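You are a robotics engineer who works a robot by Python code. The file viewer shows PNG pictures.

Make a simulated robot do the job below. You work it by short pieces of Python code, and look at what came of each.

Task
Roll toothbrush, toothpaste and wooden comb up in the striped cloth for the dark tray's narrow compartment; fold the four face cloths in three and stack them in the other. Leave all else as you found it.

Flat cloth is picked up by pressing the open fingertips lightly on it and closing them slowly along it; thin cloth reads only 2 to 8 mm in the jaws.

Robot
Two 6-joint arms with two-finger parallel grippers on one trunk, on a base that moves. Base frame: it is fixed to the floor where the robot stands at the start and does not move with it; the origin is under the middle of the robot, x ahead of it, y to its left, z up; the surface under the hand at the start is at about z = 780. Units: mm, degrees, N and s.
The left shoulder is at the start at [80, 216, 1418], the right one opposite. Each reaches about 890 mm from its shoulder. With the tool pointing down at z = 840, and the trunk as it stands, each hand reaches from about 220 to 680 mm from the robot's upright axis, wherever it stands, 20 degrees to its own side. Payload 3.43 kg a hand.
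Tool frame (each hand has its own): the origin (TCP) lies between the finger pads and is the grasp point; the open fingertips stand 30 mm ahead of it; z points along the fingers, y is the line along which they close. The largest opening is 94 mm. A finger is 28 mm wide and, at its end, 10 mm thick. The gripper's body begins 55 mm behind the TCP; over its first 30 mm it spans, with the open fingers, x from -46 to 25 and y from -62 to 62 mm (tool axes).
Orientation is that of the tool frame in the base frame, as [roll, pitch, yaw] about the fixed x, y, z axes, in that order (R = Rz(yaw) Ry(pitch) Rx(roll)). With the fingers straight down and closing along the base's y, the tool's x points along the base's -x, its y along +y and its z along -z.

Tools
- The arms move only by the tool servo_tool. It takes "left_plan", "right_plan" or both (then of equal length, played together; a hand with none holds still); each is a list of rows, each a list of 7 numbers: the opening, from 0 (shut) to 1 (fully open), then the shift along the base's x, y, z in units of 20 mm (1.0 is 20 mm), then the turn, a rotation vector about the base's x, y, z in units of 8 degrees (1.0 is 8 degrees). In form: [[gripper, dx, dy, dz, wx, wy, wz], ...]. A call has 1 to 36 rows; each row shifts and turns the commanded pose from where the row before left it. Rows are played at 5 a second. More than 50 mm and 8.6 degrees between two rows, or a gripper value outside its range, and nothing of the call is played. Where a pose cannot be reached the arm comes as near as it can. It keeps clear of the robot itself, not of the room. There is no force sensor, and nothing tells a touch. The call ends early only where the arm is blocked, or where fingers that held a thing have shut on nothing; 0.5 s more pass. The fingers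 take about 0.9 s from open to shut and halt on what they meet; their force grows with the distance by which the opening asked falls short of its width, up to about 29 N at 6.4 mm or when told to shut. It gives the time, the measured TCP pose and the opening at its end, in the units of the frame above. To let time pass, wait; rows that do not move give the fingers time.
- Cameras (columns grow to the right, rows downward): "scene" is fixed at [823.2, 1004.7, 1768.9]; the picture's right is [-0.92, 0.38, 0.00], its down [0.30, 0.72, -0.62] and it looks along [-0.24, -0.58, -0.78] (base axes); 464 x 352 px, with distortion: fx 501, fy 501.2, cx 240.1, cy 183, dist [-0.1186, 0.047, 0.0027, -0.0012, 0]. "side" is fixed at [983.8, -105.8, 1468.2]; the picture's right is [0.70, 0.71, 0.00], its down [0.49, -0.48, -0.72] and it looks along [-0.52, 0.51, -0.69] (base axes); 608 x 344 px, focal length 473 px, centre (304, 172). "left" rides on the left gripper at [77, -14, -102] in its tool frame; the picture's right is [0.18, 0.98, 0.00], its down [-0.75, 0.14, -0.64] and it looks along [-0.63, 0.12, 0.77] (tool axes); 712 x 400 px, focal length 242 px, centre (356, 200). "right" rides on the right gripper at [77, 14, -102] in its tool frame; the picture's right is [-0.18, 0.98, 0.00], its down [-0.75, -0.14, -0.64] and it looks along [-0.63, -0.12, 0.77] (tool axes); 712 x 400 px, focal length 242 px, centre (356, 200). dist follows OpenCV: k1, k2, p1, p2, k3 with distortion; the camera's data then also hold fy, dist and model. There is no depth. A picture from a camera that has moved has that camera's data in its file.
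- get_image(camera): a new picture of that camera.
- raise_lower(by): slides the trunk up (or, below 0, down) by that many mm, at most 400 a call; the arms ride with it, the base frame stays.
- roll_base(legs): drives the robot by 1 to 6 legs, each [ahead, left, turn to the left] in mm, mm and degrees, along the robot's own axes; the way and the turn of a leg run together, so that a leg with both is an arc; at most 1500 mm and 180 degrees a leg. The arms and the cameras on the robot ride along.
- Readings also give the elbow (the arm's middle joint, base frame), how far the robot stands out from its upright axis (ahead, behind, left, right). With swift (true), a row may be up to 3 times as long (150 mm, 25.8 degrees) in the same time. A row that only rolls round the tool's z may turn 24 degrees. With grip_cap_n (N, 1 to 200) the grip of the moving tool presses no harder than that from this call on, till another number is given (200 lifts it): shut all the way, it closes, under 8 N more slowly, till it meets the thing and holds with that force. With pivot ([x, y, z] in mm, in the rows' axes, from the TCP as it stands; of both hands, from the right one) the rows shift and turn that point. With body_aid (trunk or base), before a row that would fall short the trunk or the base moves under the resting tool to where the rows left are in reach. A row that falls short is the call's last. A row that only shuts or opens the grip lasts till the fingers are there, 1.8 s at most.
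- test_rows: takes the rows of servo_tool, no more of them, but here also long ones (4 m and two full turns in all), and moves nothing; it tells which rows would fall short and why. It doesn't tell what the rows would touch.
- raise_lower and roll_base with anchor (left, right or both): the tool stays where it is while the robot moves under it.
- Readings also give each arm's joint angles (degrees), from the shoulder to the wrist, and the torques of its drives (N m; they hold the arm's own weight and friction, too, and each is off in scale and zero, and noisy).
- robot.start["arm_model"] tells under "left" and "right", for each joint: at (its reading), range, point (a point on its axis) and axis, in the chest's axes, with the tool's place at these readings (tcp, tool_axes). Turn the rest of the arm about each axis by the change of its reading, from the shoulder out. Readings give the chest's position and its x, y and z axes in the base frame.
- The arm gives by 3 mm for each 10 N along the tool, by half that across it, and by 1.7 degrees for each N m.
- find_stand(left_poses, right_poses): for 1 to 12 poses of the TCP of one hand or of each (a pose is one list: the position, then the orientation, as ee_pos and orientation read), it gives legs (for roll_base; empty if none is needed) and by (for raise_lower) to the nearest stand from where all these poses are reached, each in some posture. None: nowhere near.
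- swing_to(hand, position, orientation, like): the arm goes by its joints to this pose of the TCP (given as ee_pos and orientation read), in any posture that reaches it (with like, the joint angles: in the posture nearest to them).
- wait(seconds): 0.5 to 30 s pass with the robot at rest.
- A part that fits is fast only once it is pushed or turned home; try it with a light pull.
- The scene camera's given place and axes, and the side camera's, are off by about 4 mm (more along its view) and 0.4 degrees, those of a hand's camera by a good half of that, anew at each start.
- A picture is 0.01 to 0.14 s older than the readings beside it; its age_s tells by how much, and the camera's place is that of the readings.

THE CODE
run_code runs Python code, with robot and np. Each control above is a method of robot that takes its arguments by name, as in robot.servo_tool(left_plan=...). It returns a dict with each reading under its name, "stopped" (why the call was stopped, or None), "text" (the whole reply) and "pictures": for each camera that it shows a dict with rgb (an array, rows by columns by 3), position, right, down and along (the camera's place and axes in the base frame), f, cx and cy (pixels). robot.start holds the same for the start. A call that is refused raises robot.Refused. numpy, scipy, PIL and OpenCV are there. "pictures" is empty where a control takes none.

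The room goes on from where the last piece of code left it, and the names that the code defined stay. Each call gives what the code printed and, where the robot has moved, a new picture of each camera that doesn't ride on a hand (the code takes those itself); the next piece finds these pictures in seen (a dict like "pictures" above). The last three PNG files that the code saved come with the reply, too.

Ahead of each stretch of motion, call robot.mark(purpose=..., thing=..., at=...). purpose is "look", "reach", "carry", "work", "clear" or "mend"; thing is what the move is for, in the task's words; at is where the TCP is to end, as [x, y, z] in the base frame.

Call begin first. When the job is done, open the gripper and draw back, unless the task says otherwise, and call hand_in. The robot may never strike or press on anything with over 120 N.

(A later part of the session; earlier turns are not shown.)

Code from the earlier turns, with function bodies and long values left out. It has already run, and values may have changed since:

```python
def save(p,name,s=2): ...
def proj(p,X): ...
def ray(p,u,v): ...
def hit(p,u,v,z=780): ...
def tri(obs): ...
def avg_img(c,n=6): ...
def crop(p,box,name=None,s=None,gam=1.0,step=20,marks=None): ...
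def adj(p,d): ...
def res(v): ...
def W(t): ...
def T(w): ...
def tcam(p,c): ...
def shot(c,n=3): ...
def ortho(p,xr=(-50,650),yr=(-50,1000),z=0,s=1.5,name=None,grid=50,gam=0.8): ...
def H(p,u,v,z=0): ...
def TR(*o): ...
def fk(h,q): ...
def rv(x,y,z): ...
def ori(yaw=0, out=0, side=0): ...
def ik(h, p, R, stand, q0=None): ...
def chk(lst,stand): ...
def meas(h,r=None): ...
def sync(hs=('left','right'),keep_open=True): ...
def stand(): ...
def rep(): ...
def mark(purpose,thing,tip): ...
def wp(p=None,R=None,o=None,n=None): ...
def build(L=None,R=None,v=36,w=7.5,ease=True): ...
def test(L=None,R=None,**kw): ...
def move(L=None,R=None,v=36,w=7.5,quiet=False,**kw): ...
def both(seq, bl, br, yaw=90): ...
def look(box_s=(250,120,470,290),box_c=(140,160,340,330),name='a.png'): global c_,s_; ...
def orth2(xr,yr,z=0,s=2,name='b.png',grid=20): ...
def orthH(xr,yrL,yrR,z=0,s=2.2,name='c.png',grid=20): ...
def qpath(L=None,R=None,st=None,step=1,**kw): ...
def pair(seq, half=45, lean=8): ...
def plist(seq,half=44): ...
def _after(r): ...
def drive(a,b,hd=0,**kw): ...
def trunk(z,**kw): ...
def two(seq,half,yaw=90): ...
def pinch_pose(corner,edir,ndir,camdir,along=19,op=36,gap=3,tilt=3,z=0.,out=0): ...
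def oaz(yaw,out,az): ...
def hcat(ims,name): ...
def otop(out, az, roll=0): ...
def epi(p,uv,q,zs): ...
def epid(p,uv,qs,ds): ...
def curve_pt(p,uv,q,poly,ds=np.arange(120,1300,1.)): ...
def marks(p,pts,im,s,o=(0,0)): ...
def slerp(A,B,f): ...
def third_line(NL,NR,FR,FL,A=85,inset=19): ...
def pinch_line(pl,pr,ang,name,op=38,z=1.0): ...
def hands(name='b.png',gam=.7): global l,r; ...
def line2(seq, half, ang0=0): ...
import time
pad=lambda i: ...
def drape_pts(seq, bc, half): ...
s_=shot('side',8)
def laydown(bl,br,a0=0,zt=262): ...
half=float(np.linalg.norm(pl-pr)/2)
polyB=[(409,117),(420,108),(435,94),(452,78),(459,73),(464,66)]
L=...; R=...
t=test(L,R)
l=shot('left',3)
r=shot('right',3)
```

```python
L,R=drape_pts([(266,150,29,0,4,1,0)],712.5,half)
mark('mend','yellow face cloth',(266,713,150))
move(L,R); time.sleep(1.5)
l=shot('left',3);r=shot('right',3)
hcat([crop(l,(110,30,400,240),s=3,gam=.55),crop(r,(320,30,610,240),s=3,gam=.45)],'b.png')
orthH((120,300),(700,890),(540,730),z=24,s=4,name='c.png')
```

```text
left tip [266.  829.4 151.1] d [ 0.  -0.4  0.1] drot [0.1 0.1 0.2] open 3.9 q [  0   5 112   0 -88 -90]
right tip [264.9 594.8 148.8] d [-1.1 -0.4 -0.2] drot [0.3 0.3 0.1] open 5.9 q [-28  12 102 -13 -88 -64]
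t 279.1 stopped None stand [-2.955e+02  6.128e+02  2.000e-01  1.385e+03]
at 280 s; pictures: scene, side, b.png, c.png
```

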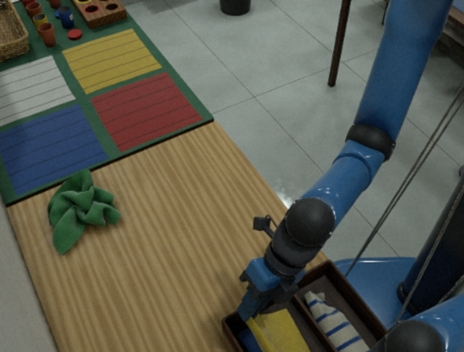

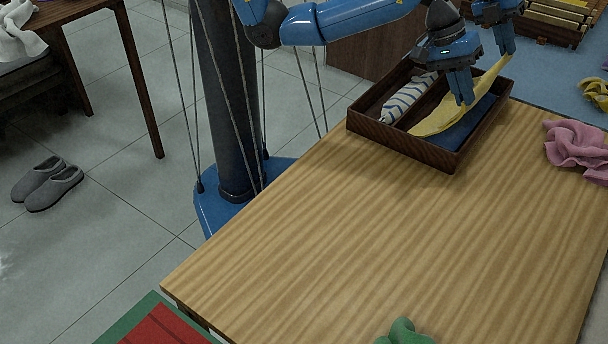

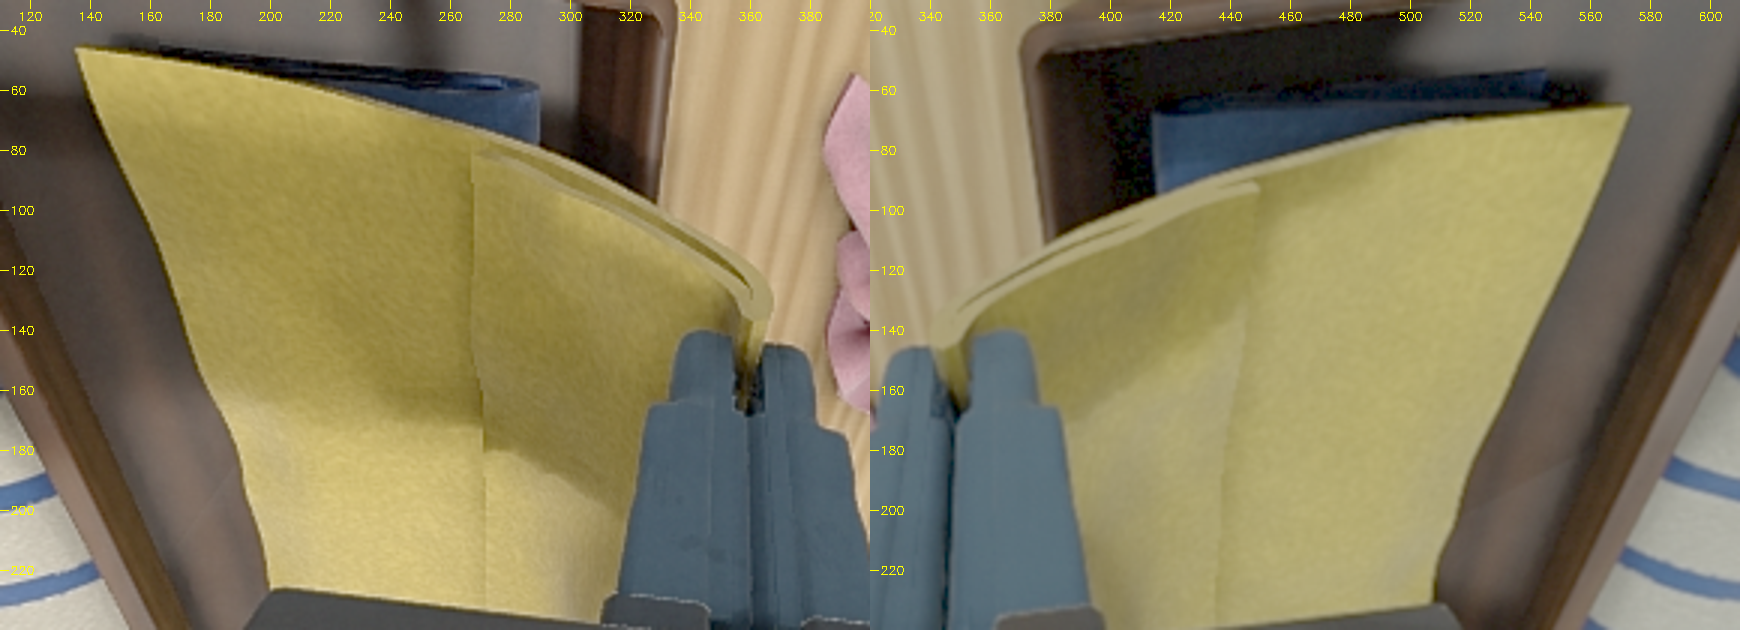

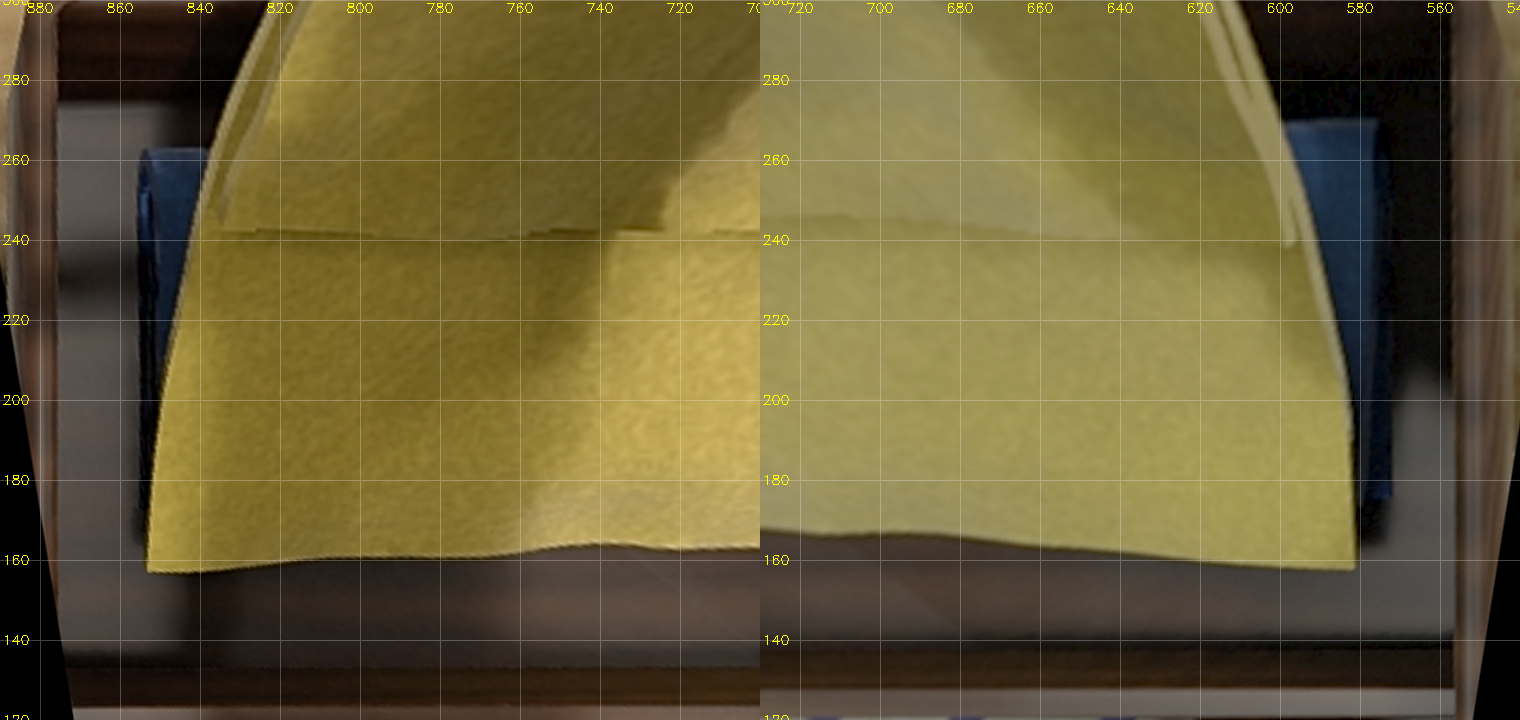

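```python
L,R=drape_pts([(279,157,29,0,2,1,0),(276,130,29,0,2,1,0),(269,101,30,0,3,1,0)],712.5,half)
move(L,R); time.sleep(1.5)
l=shot('left',3);r=shot('right',3)
hcat([crop(l,(110,30,400,240),s=3,gam=.55),crop(r,(320,30,610,240),s=3,gam=.45)],'b.png')
orthH((120,300),(700,890),(540,730),z=24,s=4,name='c.png')
```

```text
left tip [268.6 829.6 102.6] d [-0.4 -0.2  0.6] drot [-0.   0.2  0.2] open 3.9 q [  0   3 105   0 -78 -90]
right tip [268.7 595.   99.4] d [-0.3 -0.2 -0.6] drot [0.3 0.4 0.1] open 5.9 q [-28  10  95 -14 -79 -62]
t 281.7 stopped None stand [-2.9550e+02  6.1290e+02  2.0000e-01  1.3851e+03]
at 282 s; pictures: scene, side, b.png, c.png
```

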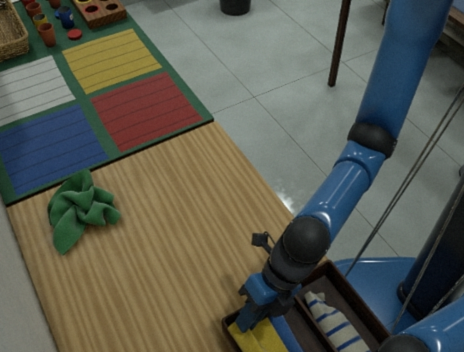

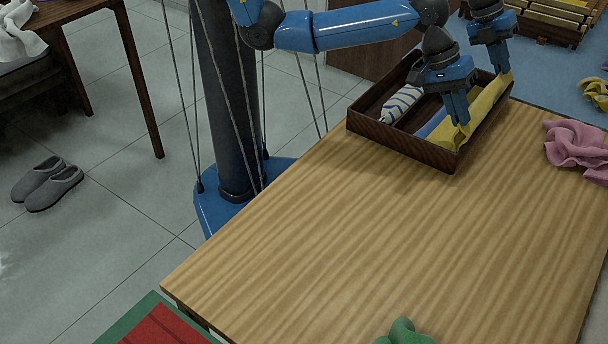

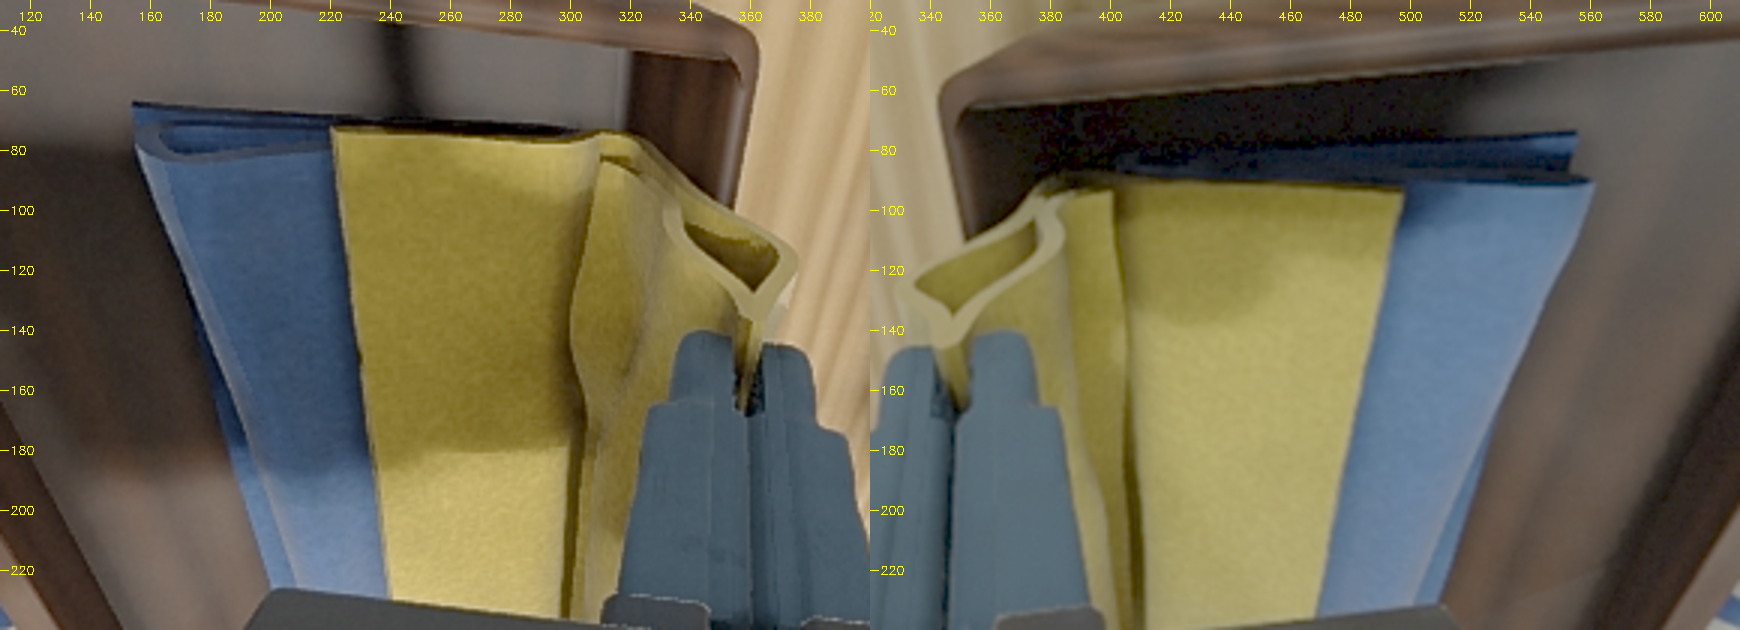

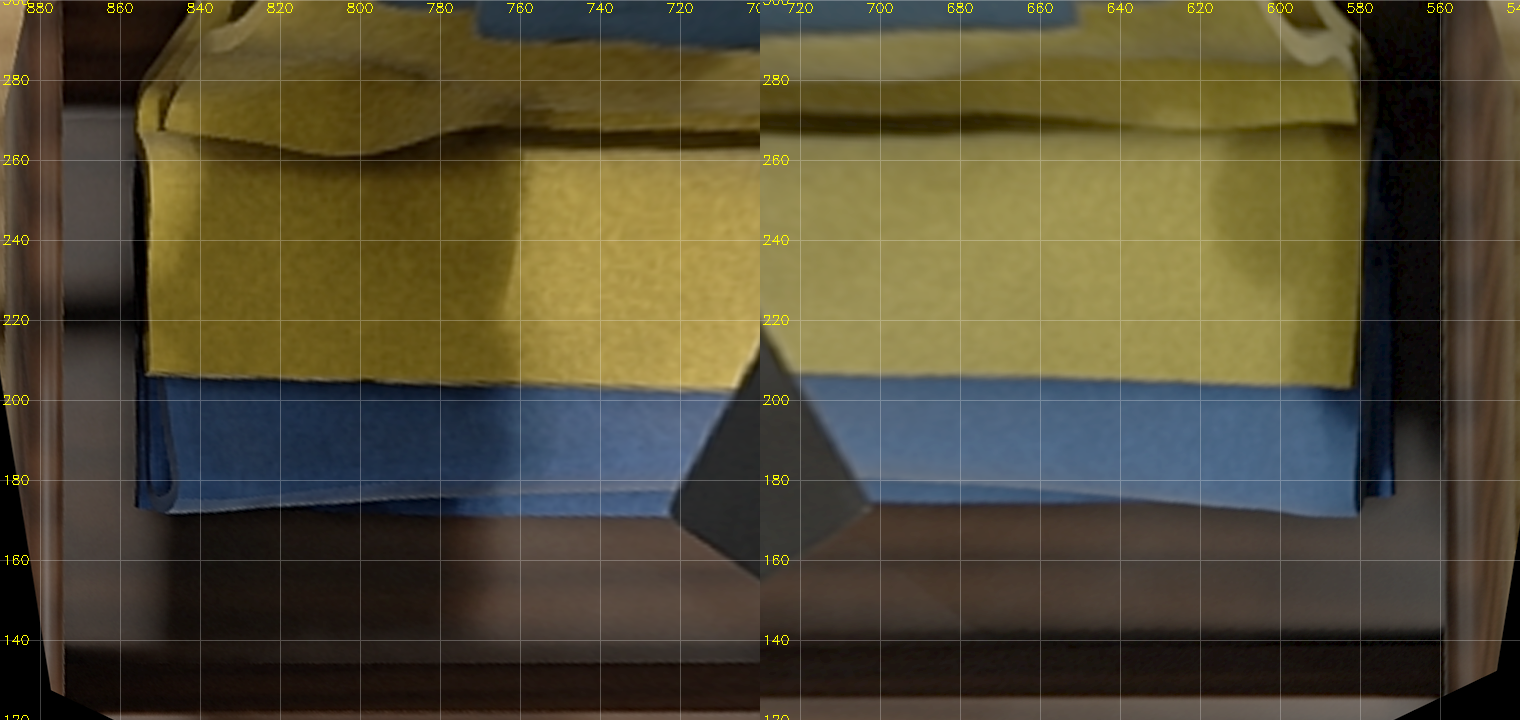

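```python
L,R=drape_pts([(258,165,28,0,2,1,0),(232,214,27,0,3,1,0),(180,218,26,0,3,1,-1),(160,209,25,0,3,1,-1),(162,201,24,0,3,1,-1),(176,198,24,0,2,1,-1),(196,191,24,0,2,1,-1),(222,167,25,0,2,1,0)],712.5,half)
t=test(L,R); assert 'every row' in t
mark('mend','yellow face cloth',(222,713,167))
move(L,R); time.sleep(1.5)
l=shot('left',3);r=shot('right',3)
hcat([crop(l,(110,30,400,240),s=3,gam=.55),crop(r,(320,30,610,240),s=3,gam=.45)],'b.png')
orthH((120,300),(700,890),(540,730),z=24,s=4,name='c.png')
```

```text
rows 20
every row is in reach
left tip [222.3 829.2 168.5] d [ 0.3 -0.6  0.5] drot [0.3 0.4 0.2] open 3.9 q [  0   2 120   0 -98 -90]
right tip [221.7 594.6 166. ] d [-0.3 -0.6  0. ] drot [0.3 0.4 0.2] open 5.9 q [-30  10 110 -12 -98 -64]
t 286.1 stopped None stand [-2.9500e+02  6.1260e+02  2.0000e-01  1.3851e+03]
at 287 s; pictures: scene, side, b.png, c.png
```

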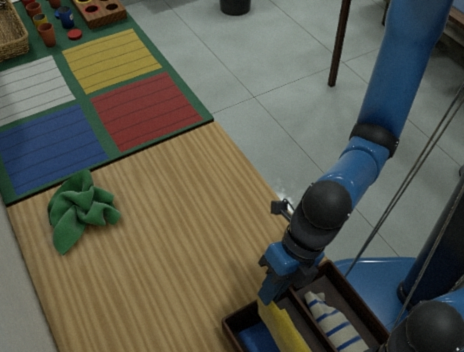

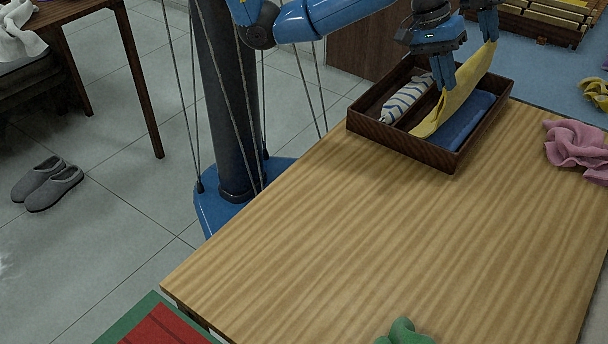

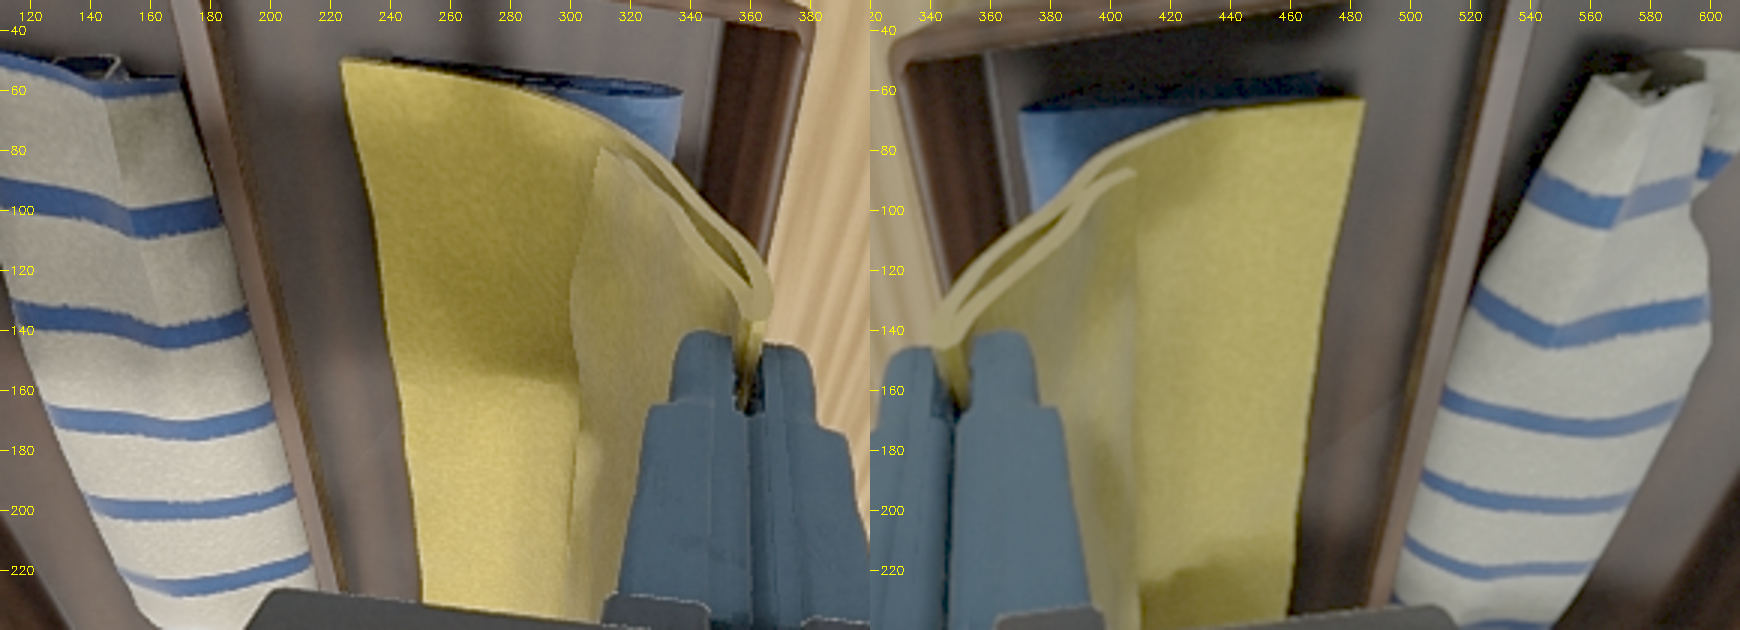

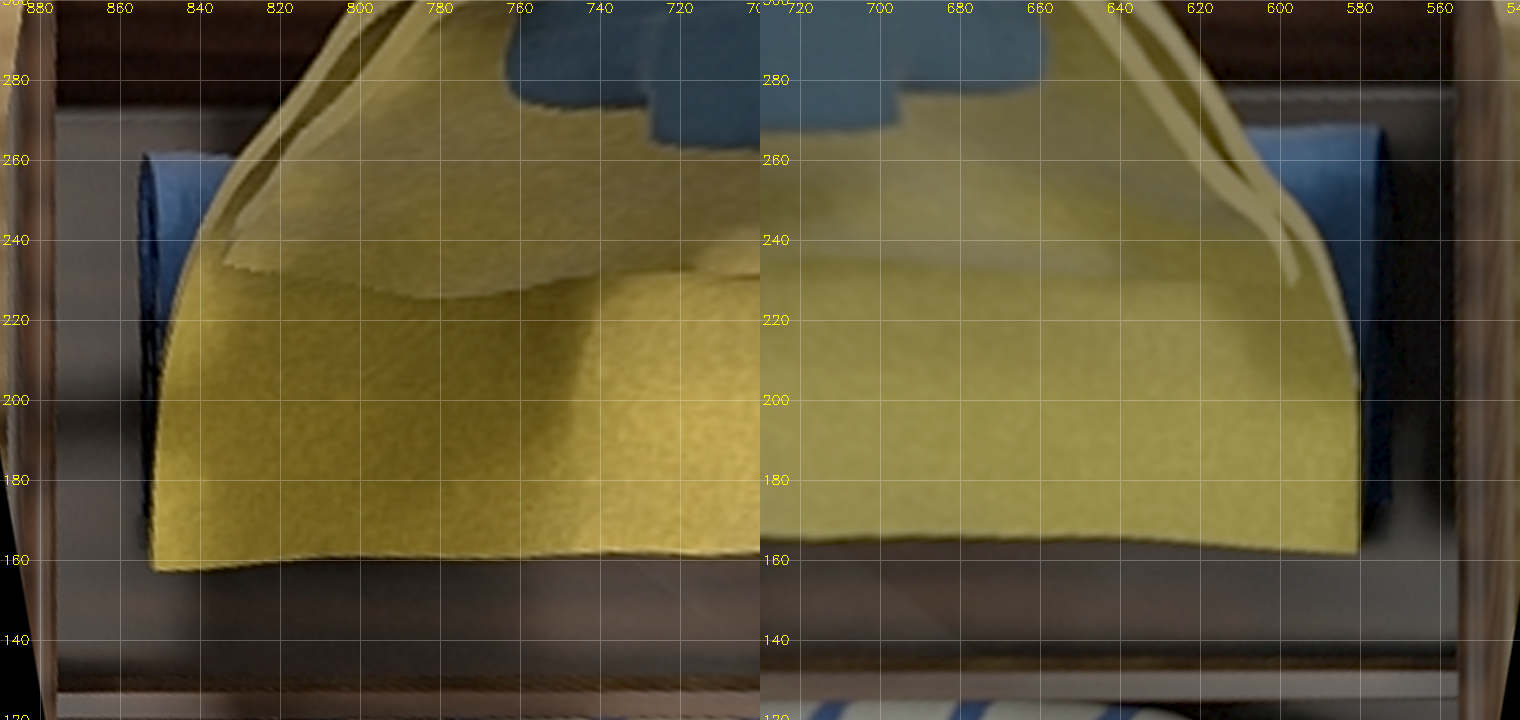

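```python
L,R=drape_pts([(250,136,27,0,2,1,0),(264,113,29,0,2,1,0),(264,102,30,0,2,1,0),(246,99,30,0,2,1,0),(219,91,30,0,2,1,0),(193,70,30,0,2,1,-1),(171,39,30,0,3,1,-2)],712.5,half)
t=test(L,R); assert 'every row' in t
mark('work','yellow face cloth',(171,713,39))
move(L,R); time.sleep(1.5)
look((380,0,540,180),(200,200,400,352)); l=shot('left',3);r=shot('right',3)
hcat([crop(l,(300,90,480,190),s=5,gam=.55),crop(r,(225,90,405,190),s=5,gam=.45)],'b.png')
```

```text
rows 15
every row is in reach
left tip [168.9 829.2  41. ] d [-0.1 -0.6  1. ] drot [0.3 0.3 0.3] open 3.9 q [  0 -14 111  -1 -67 -90]
right tip [172.3 594.4  38.5] d [-0.7 -0.8  0.5] drot [0.1 0.1 0.1] open 5.9 q [-36  -4 101 -18 -73 -52]
t 290.1 stopped None stand [-2.9580e+02  6.1280e+02  2.0000e-01  1.3851e+03]
at 290 s; pictures: scene, side, a.png, b.png
```

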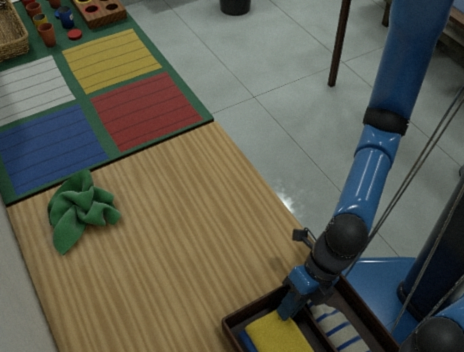

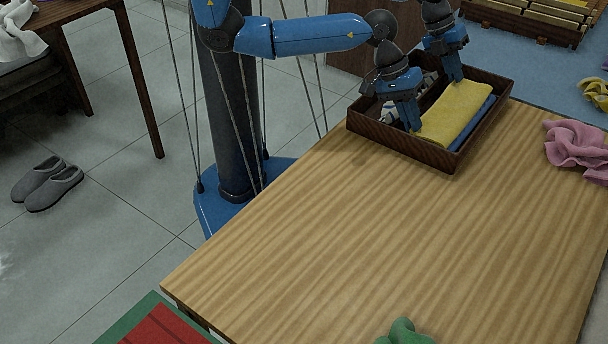

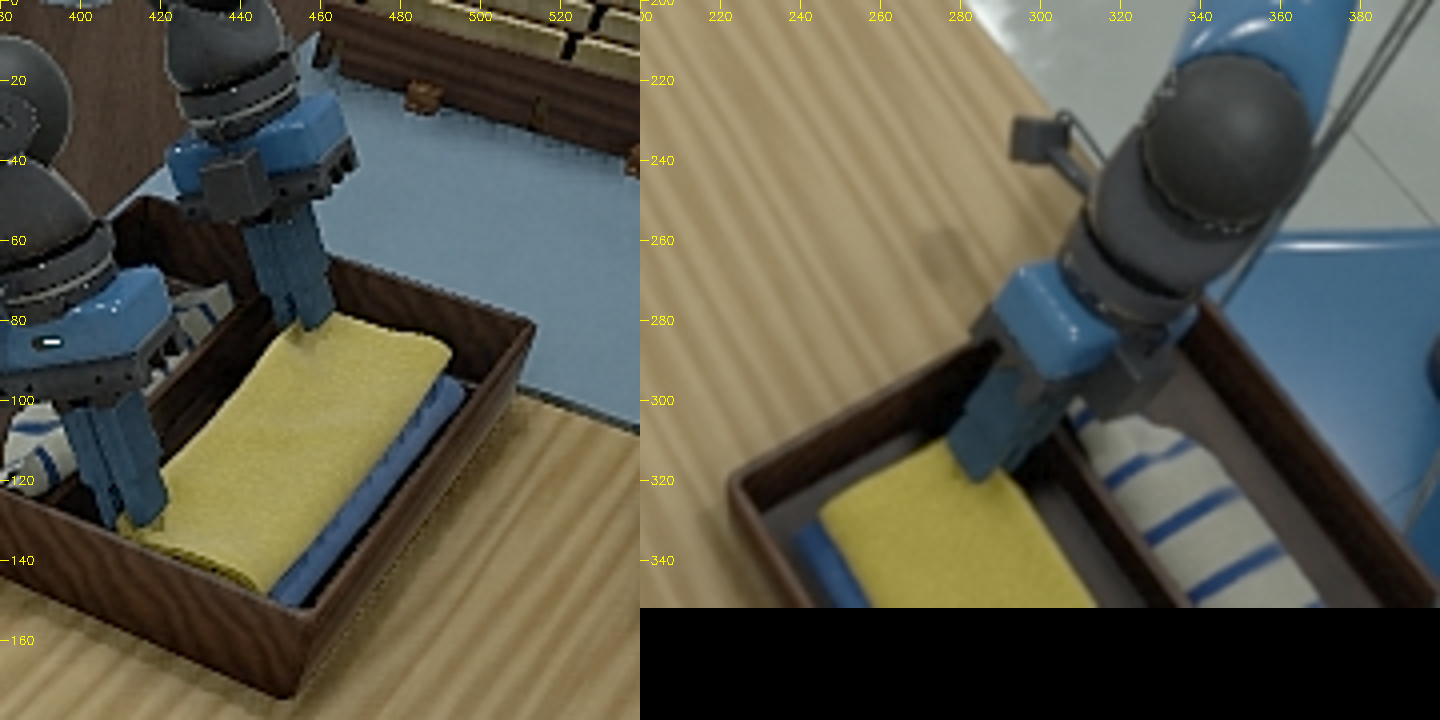

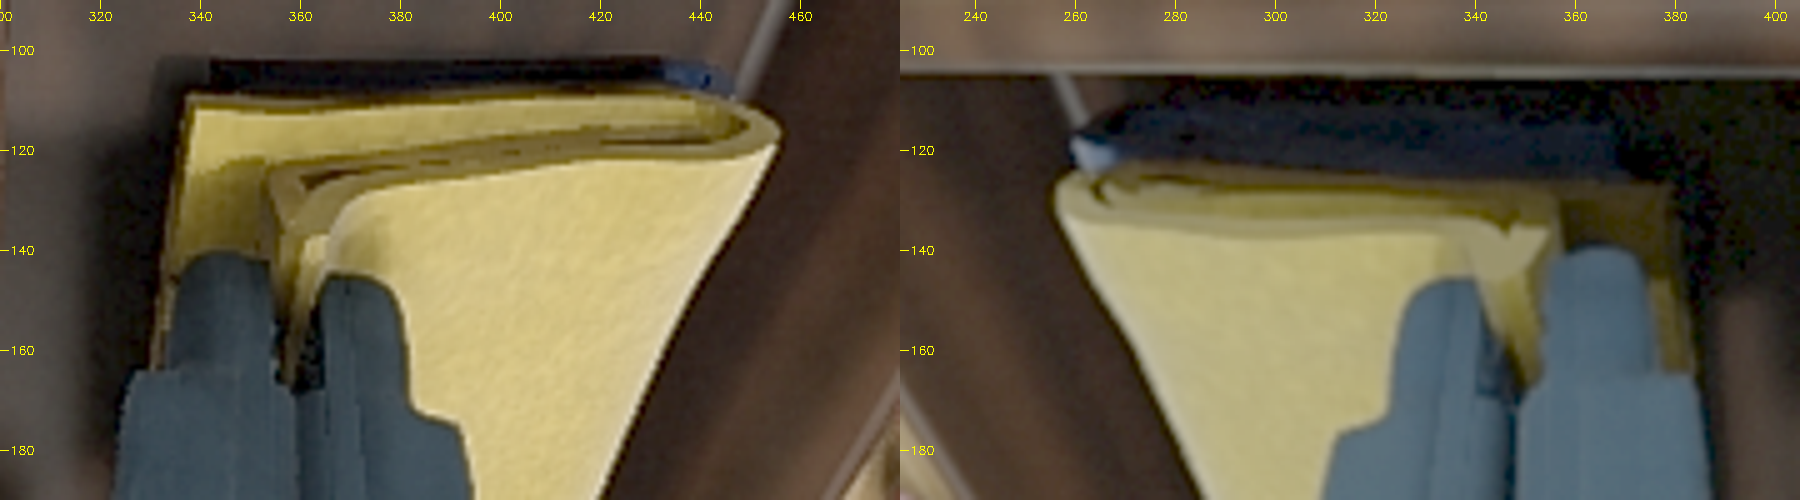

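```python
s_=shot('side',8);c_=shot('scene',10)
hcat([crop(c_,(40,160,130,260),s=10,gam=.7,step=10),crop(s_,(365,305,445,344),s=10,gam=.8,step=10)],'a.png')
hcat([ortho(c_,(320,560),(-40,230),z=6,s=4,grid=20,gam=.7)],'b.png')
hcat([crop(s_,(535,110,608,195),s=12,gam=.75,step=10)],'c.png')
```

```text
at 290 s; pictures: a.png, b.png, c.png
```

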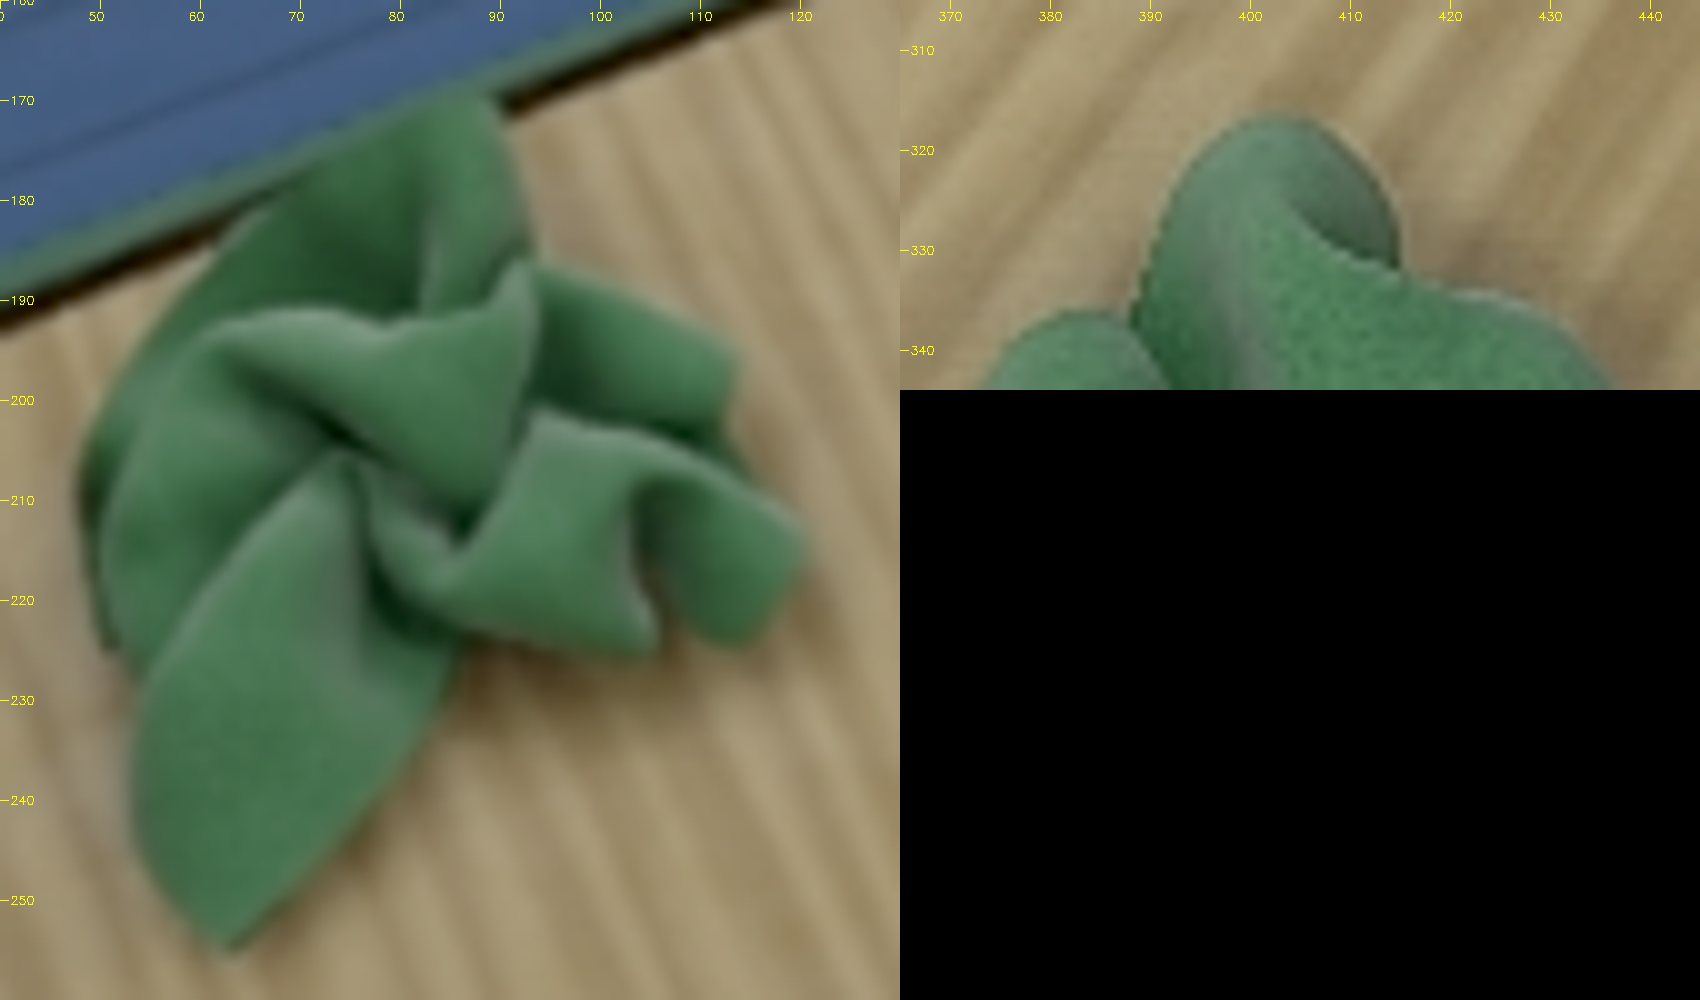

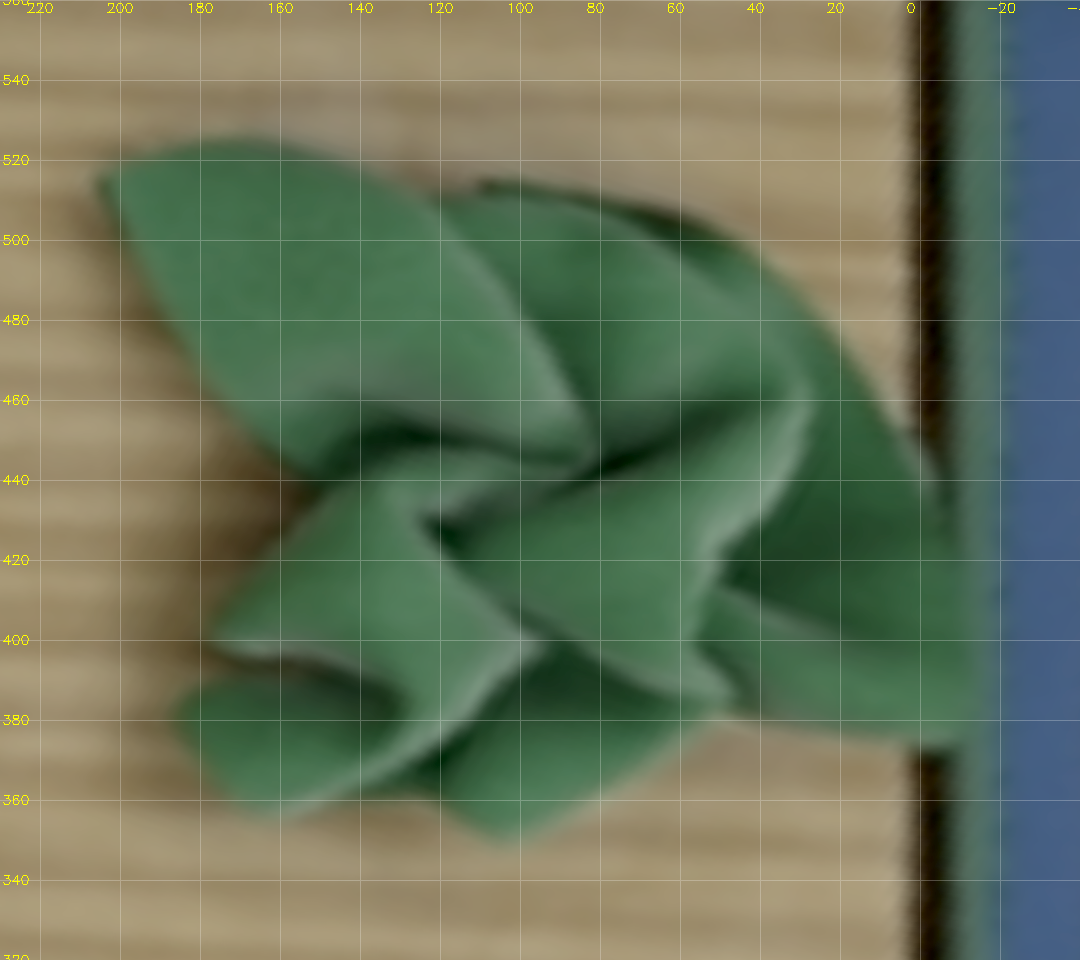

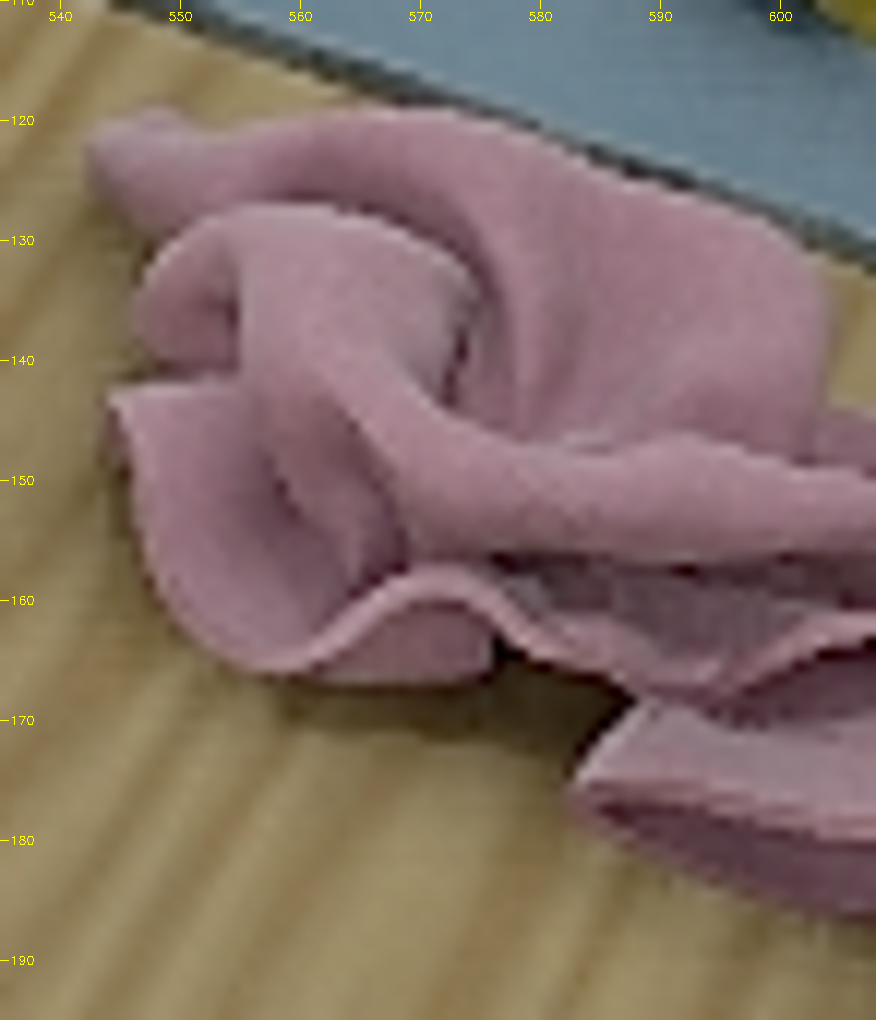

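```python
L,R=drape_pts([(167,38,30,0,1,1,-2),(167,38,30,17,1,1,-2),(142,92,28,22,3,0,0)],712.5,half); L[1]['p']=None;R[1]['p']=None
mark('clear','yellow face cloth',(142,713,92))
move(L,R); time.sleep(1)
look((380,0,540,180),(200,200,400,352)); hands(gam=.55); l=shot('left',4)
hcat([crop(l,(450,60,590,200),s=7,gam=.9,step=10)],'c.png')
```

```text
left tip [142.2 829.7  92. ] d [ 0.2 -0.1  0. ] drot [ 0.4 -0.1  0.2] open 21.8 q [  0 -16 123   0 -78 -90]
right tip [141.9 594.7  91.8] d [-0.1 -0.4 -0.2] drot [0.1 0.  0.2] open 21.8 q [-38  -6 113 -17 -85 -53]
t 292.1 stopped None stand [-2.951e+02  6.129e+02  2.000e-01  1.385e+03]
at 292 s; pictures: scene, side, a.png, b.png, c.png
```

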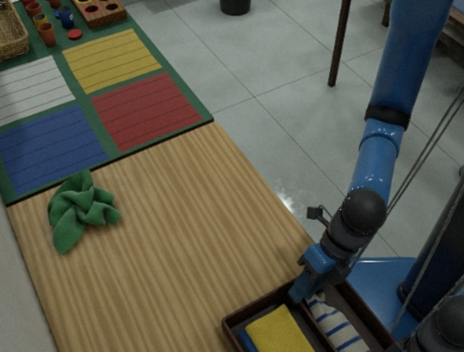

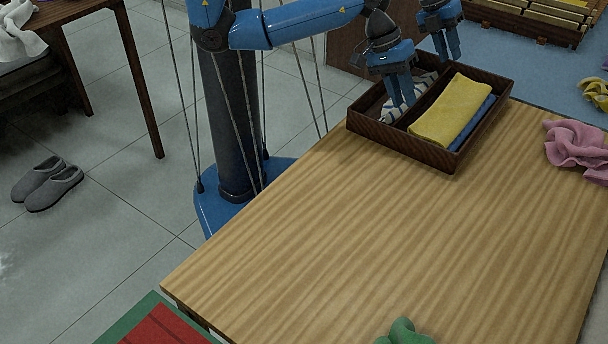

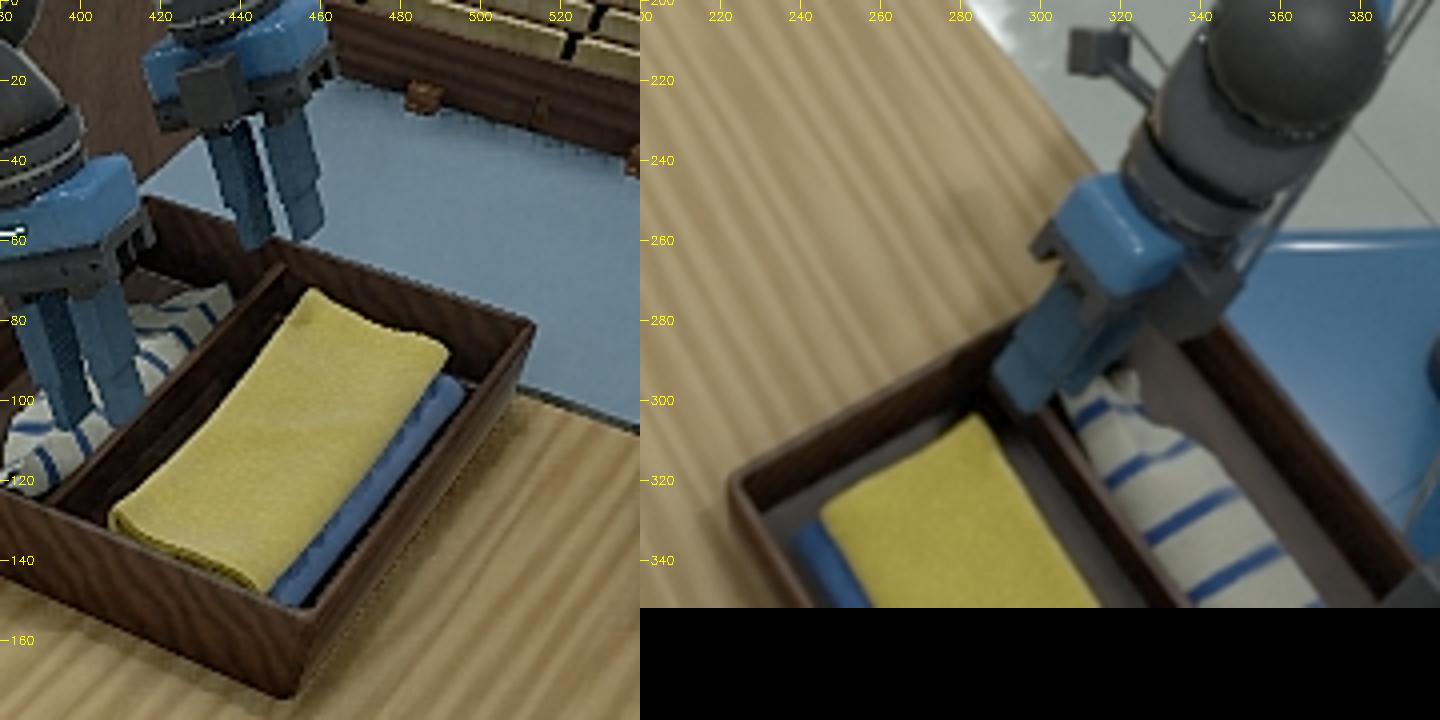

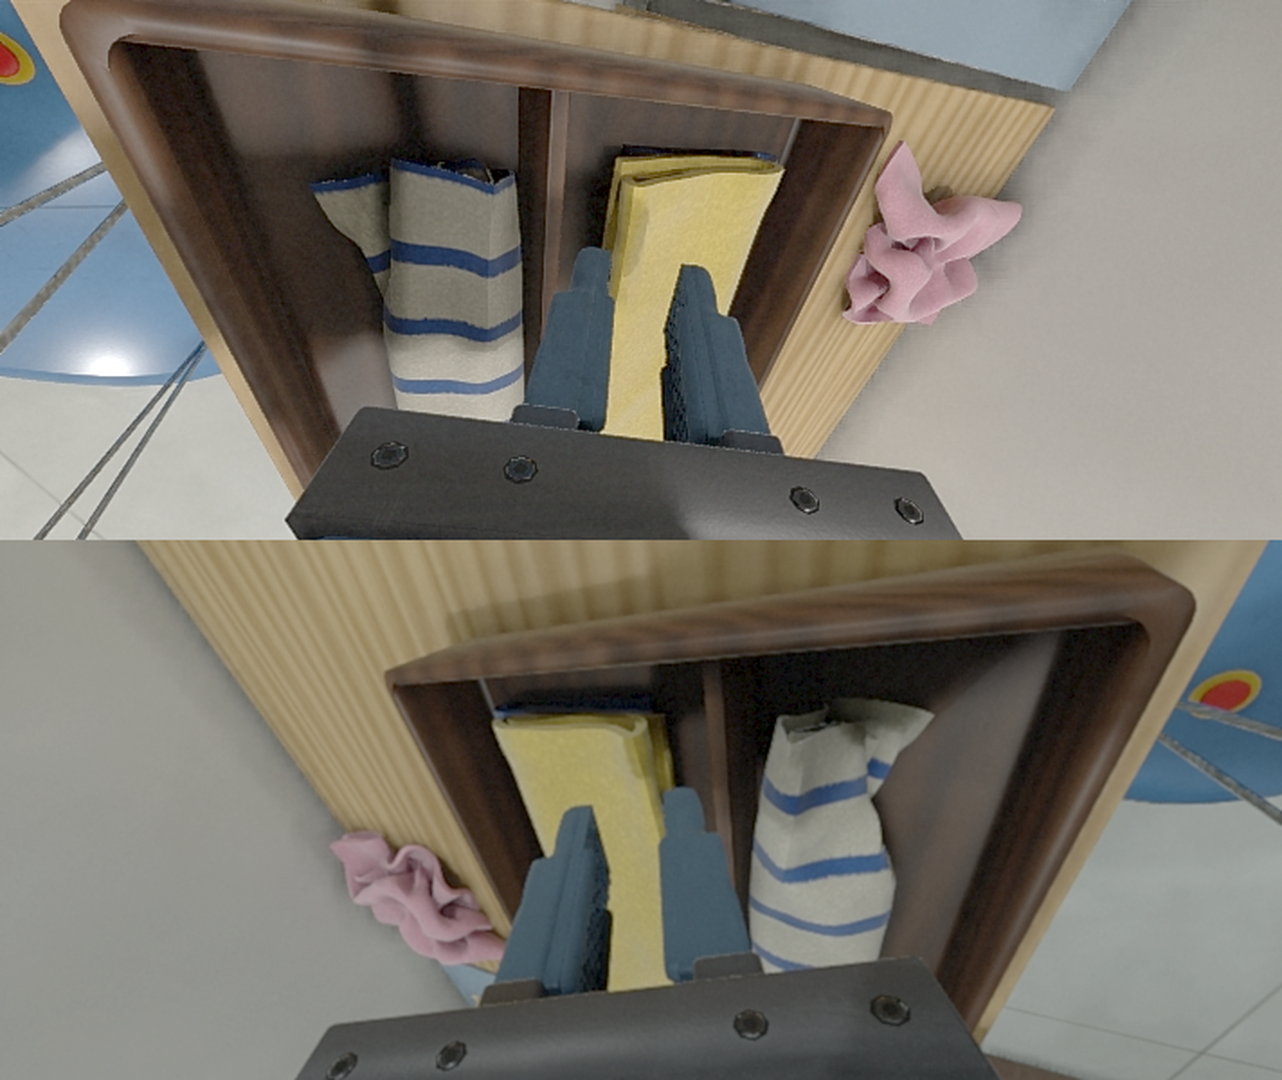

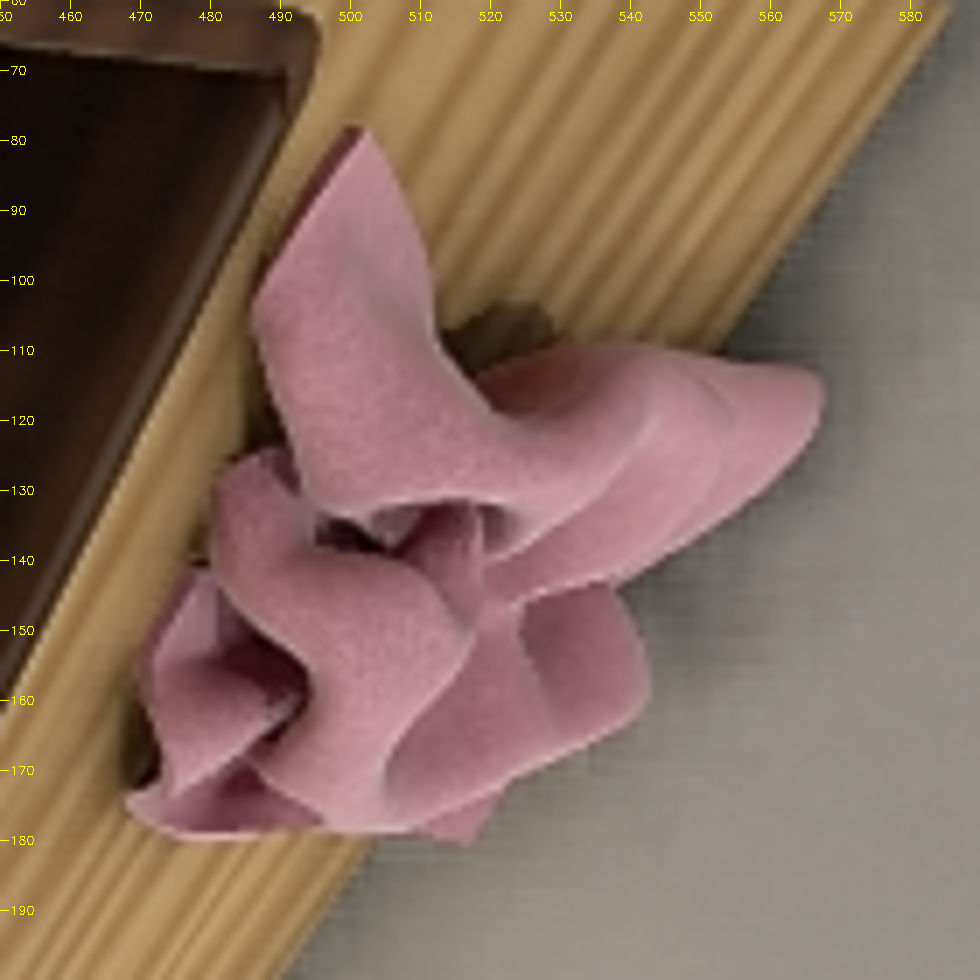

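```python
s_=shot('side',8); r=shot('right',3)
print('corner',TR((l,501,78.5),(s_,549,119)), H(l,501,78.5,4))
for uv in [(494,90),(486,104)]: print('near edge',H(l,*uv,4),H(l,*uv,12),curve_pt(l,uv,s_,[(549,119),(544,121),(542,123),(546,128),(550,130)]))
for uv in [(507,89),(511,100),(513,111),(519,118)]: print('left edge',H(l,*uv,4),curve_pt(l,uv,s_,[(549,119),(553,121),(558,120),(566,119),(575,120)]))
hcat([ortho(l,(350,520),(730,900),z=6,s=5,grid=20),ortho(s_,(350,520),(730,900),z=6,s=5,grid=20)],'a.png')
hcat([ortho(l,(130,300),(690,890),z=36,s=4,grid=20),ortho(r,(130,300),(540,740),z=36,s=4,grid=20,gam=.6)],'b.png')
```

```text
corner (array([395.4, 864.2,   2.3]), array([1.7, 1.7])) [389.8 864.    4. ]
near edge [387.7 850.2   4. ] [374.8 852.4  12. ] (array([388.8, 850. ,   3.3]), np.float64(0.0))
near edge [386.2 832.4   4. ] [373.3 835.3  12. ] (array([385.9, 832.5,   4.2]), np.float64(1.7))
left edge [414.4 852.4   4. ] (array([404.9, 853.8,   9.4]), np.float64(0.0))
left edge [438.  838.5   4. ] (array([410.6, 843.4,  18.7]), np.float64(0.1))
left edge [459.4 822.7   4. ] (array([413.1, 832.5,  27.5]), np.float64(0.1))
left edge [487.9 811.5   4. ] (array([420.4, 826.5,  35.9]), np.float64(0.0))
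at 292 s; pictures: a.png, b.png
```

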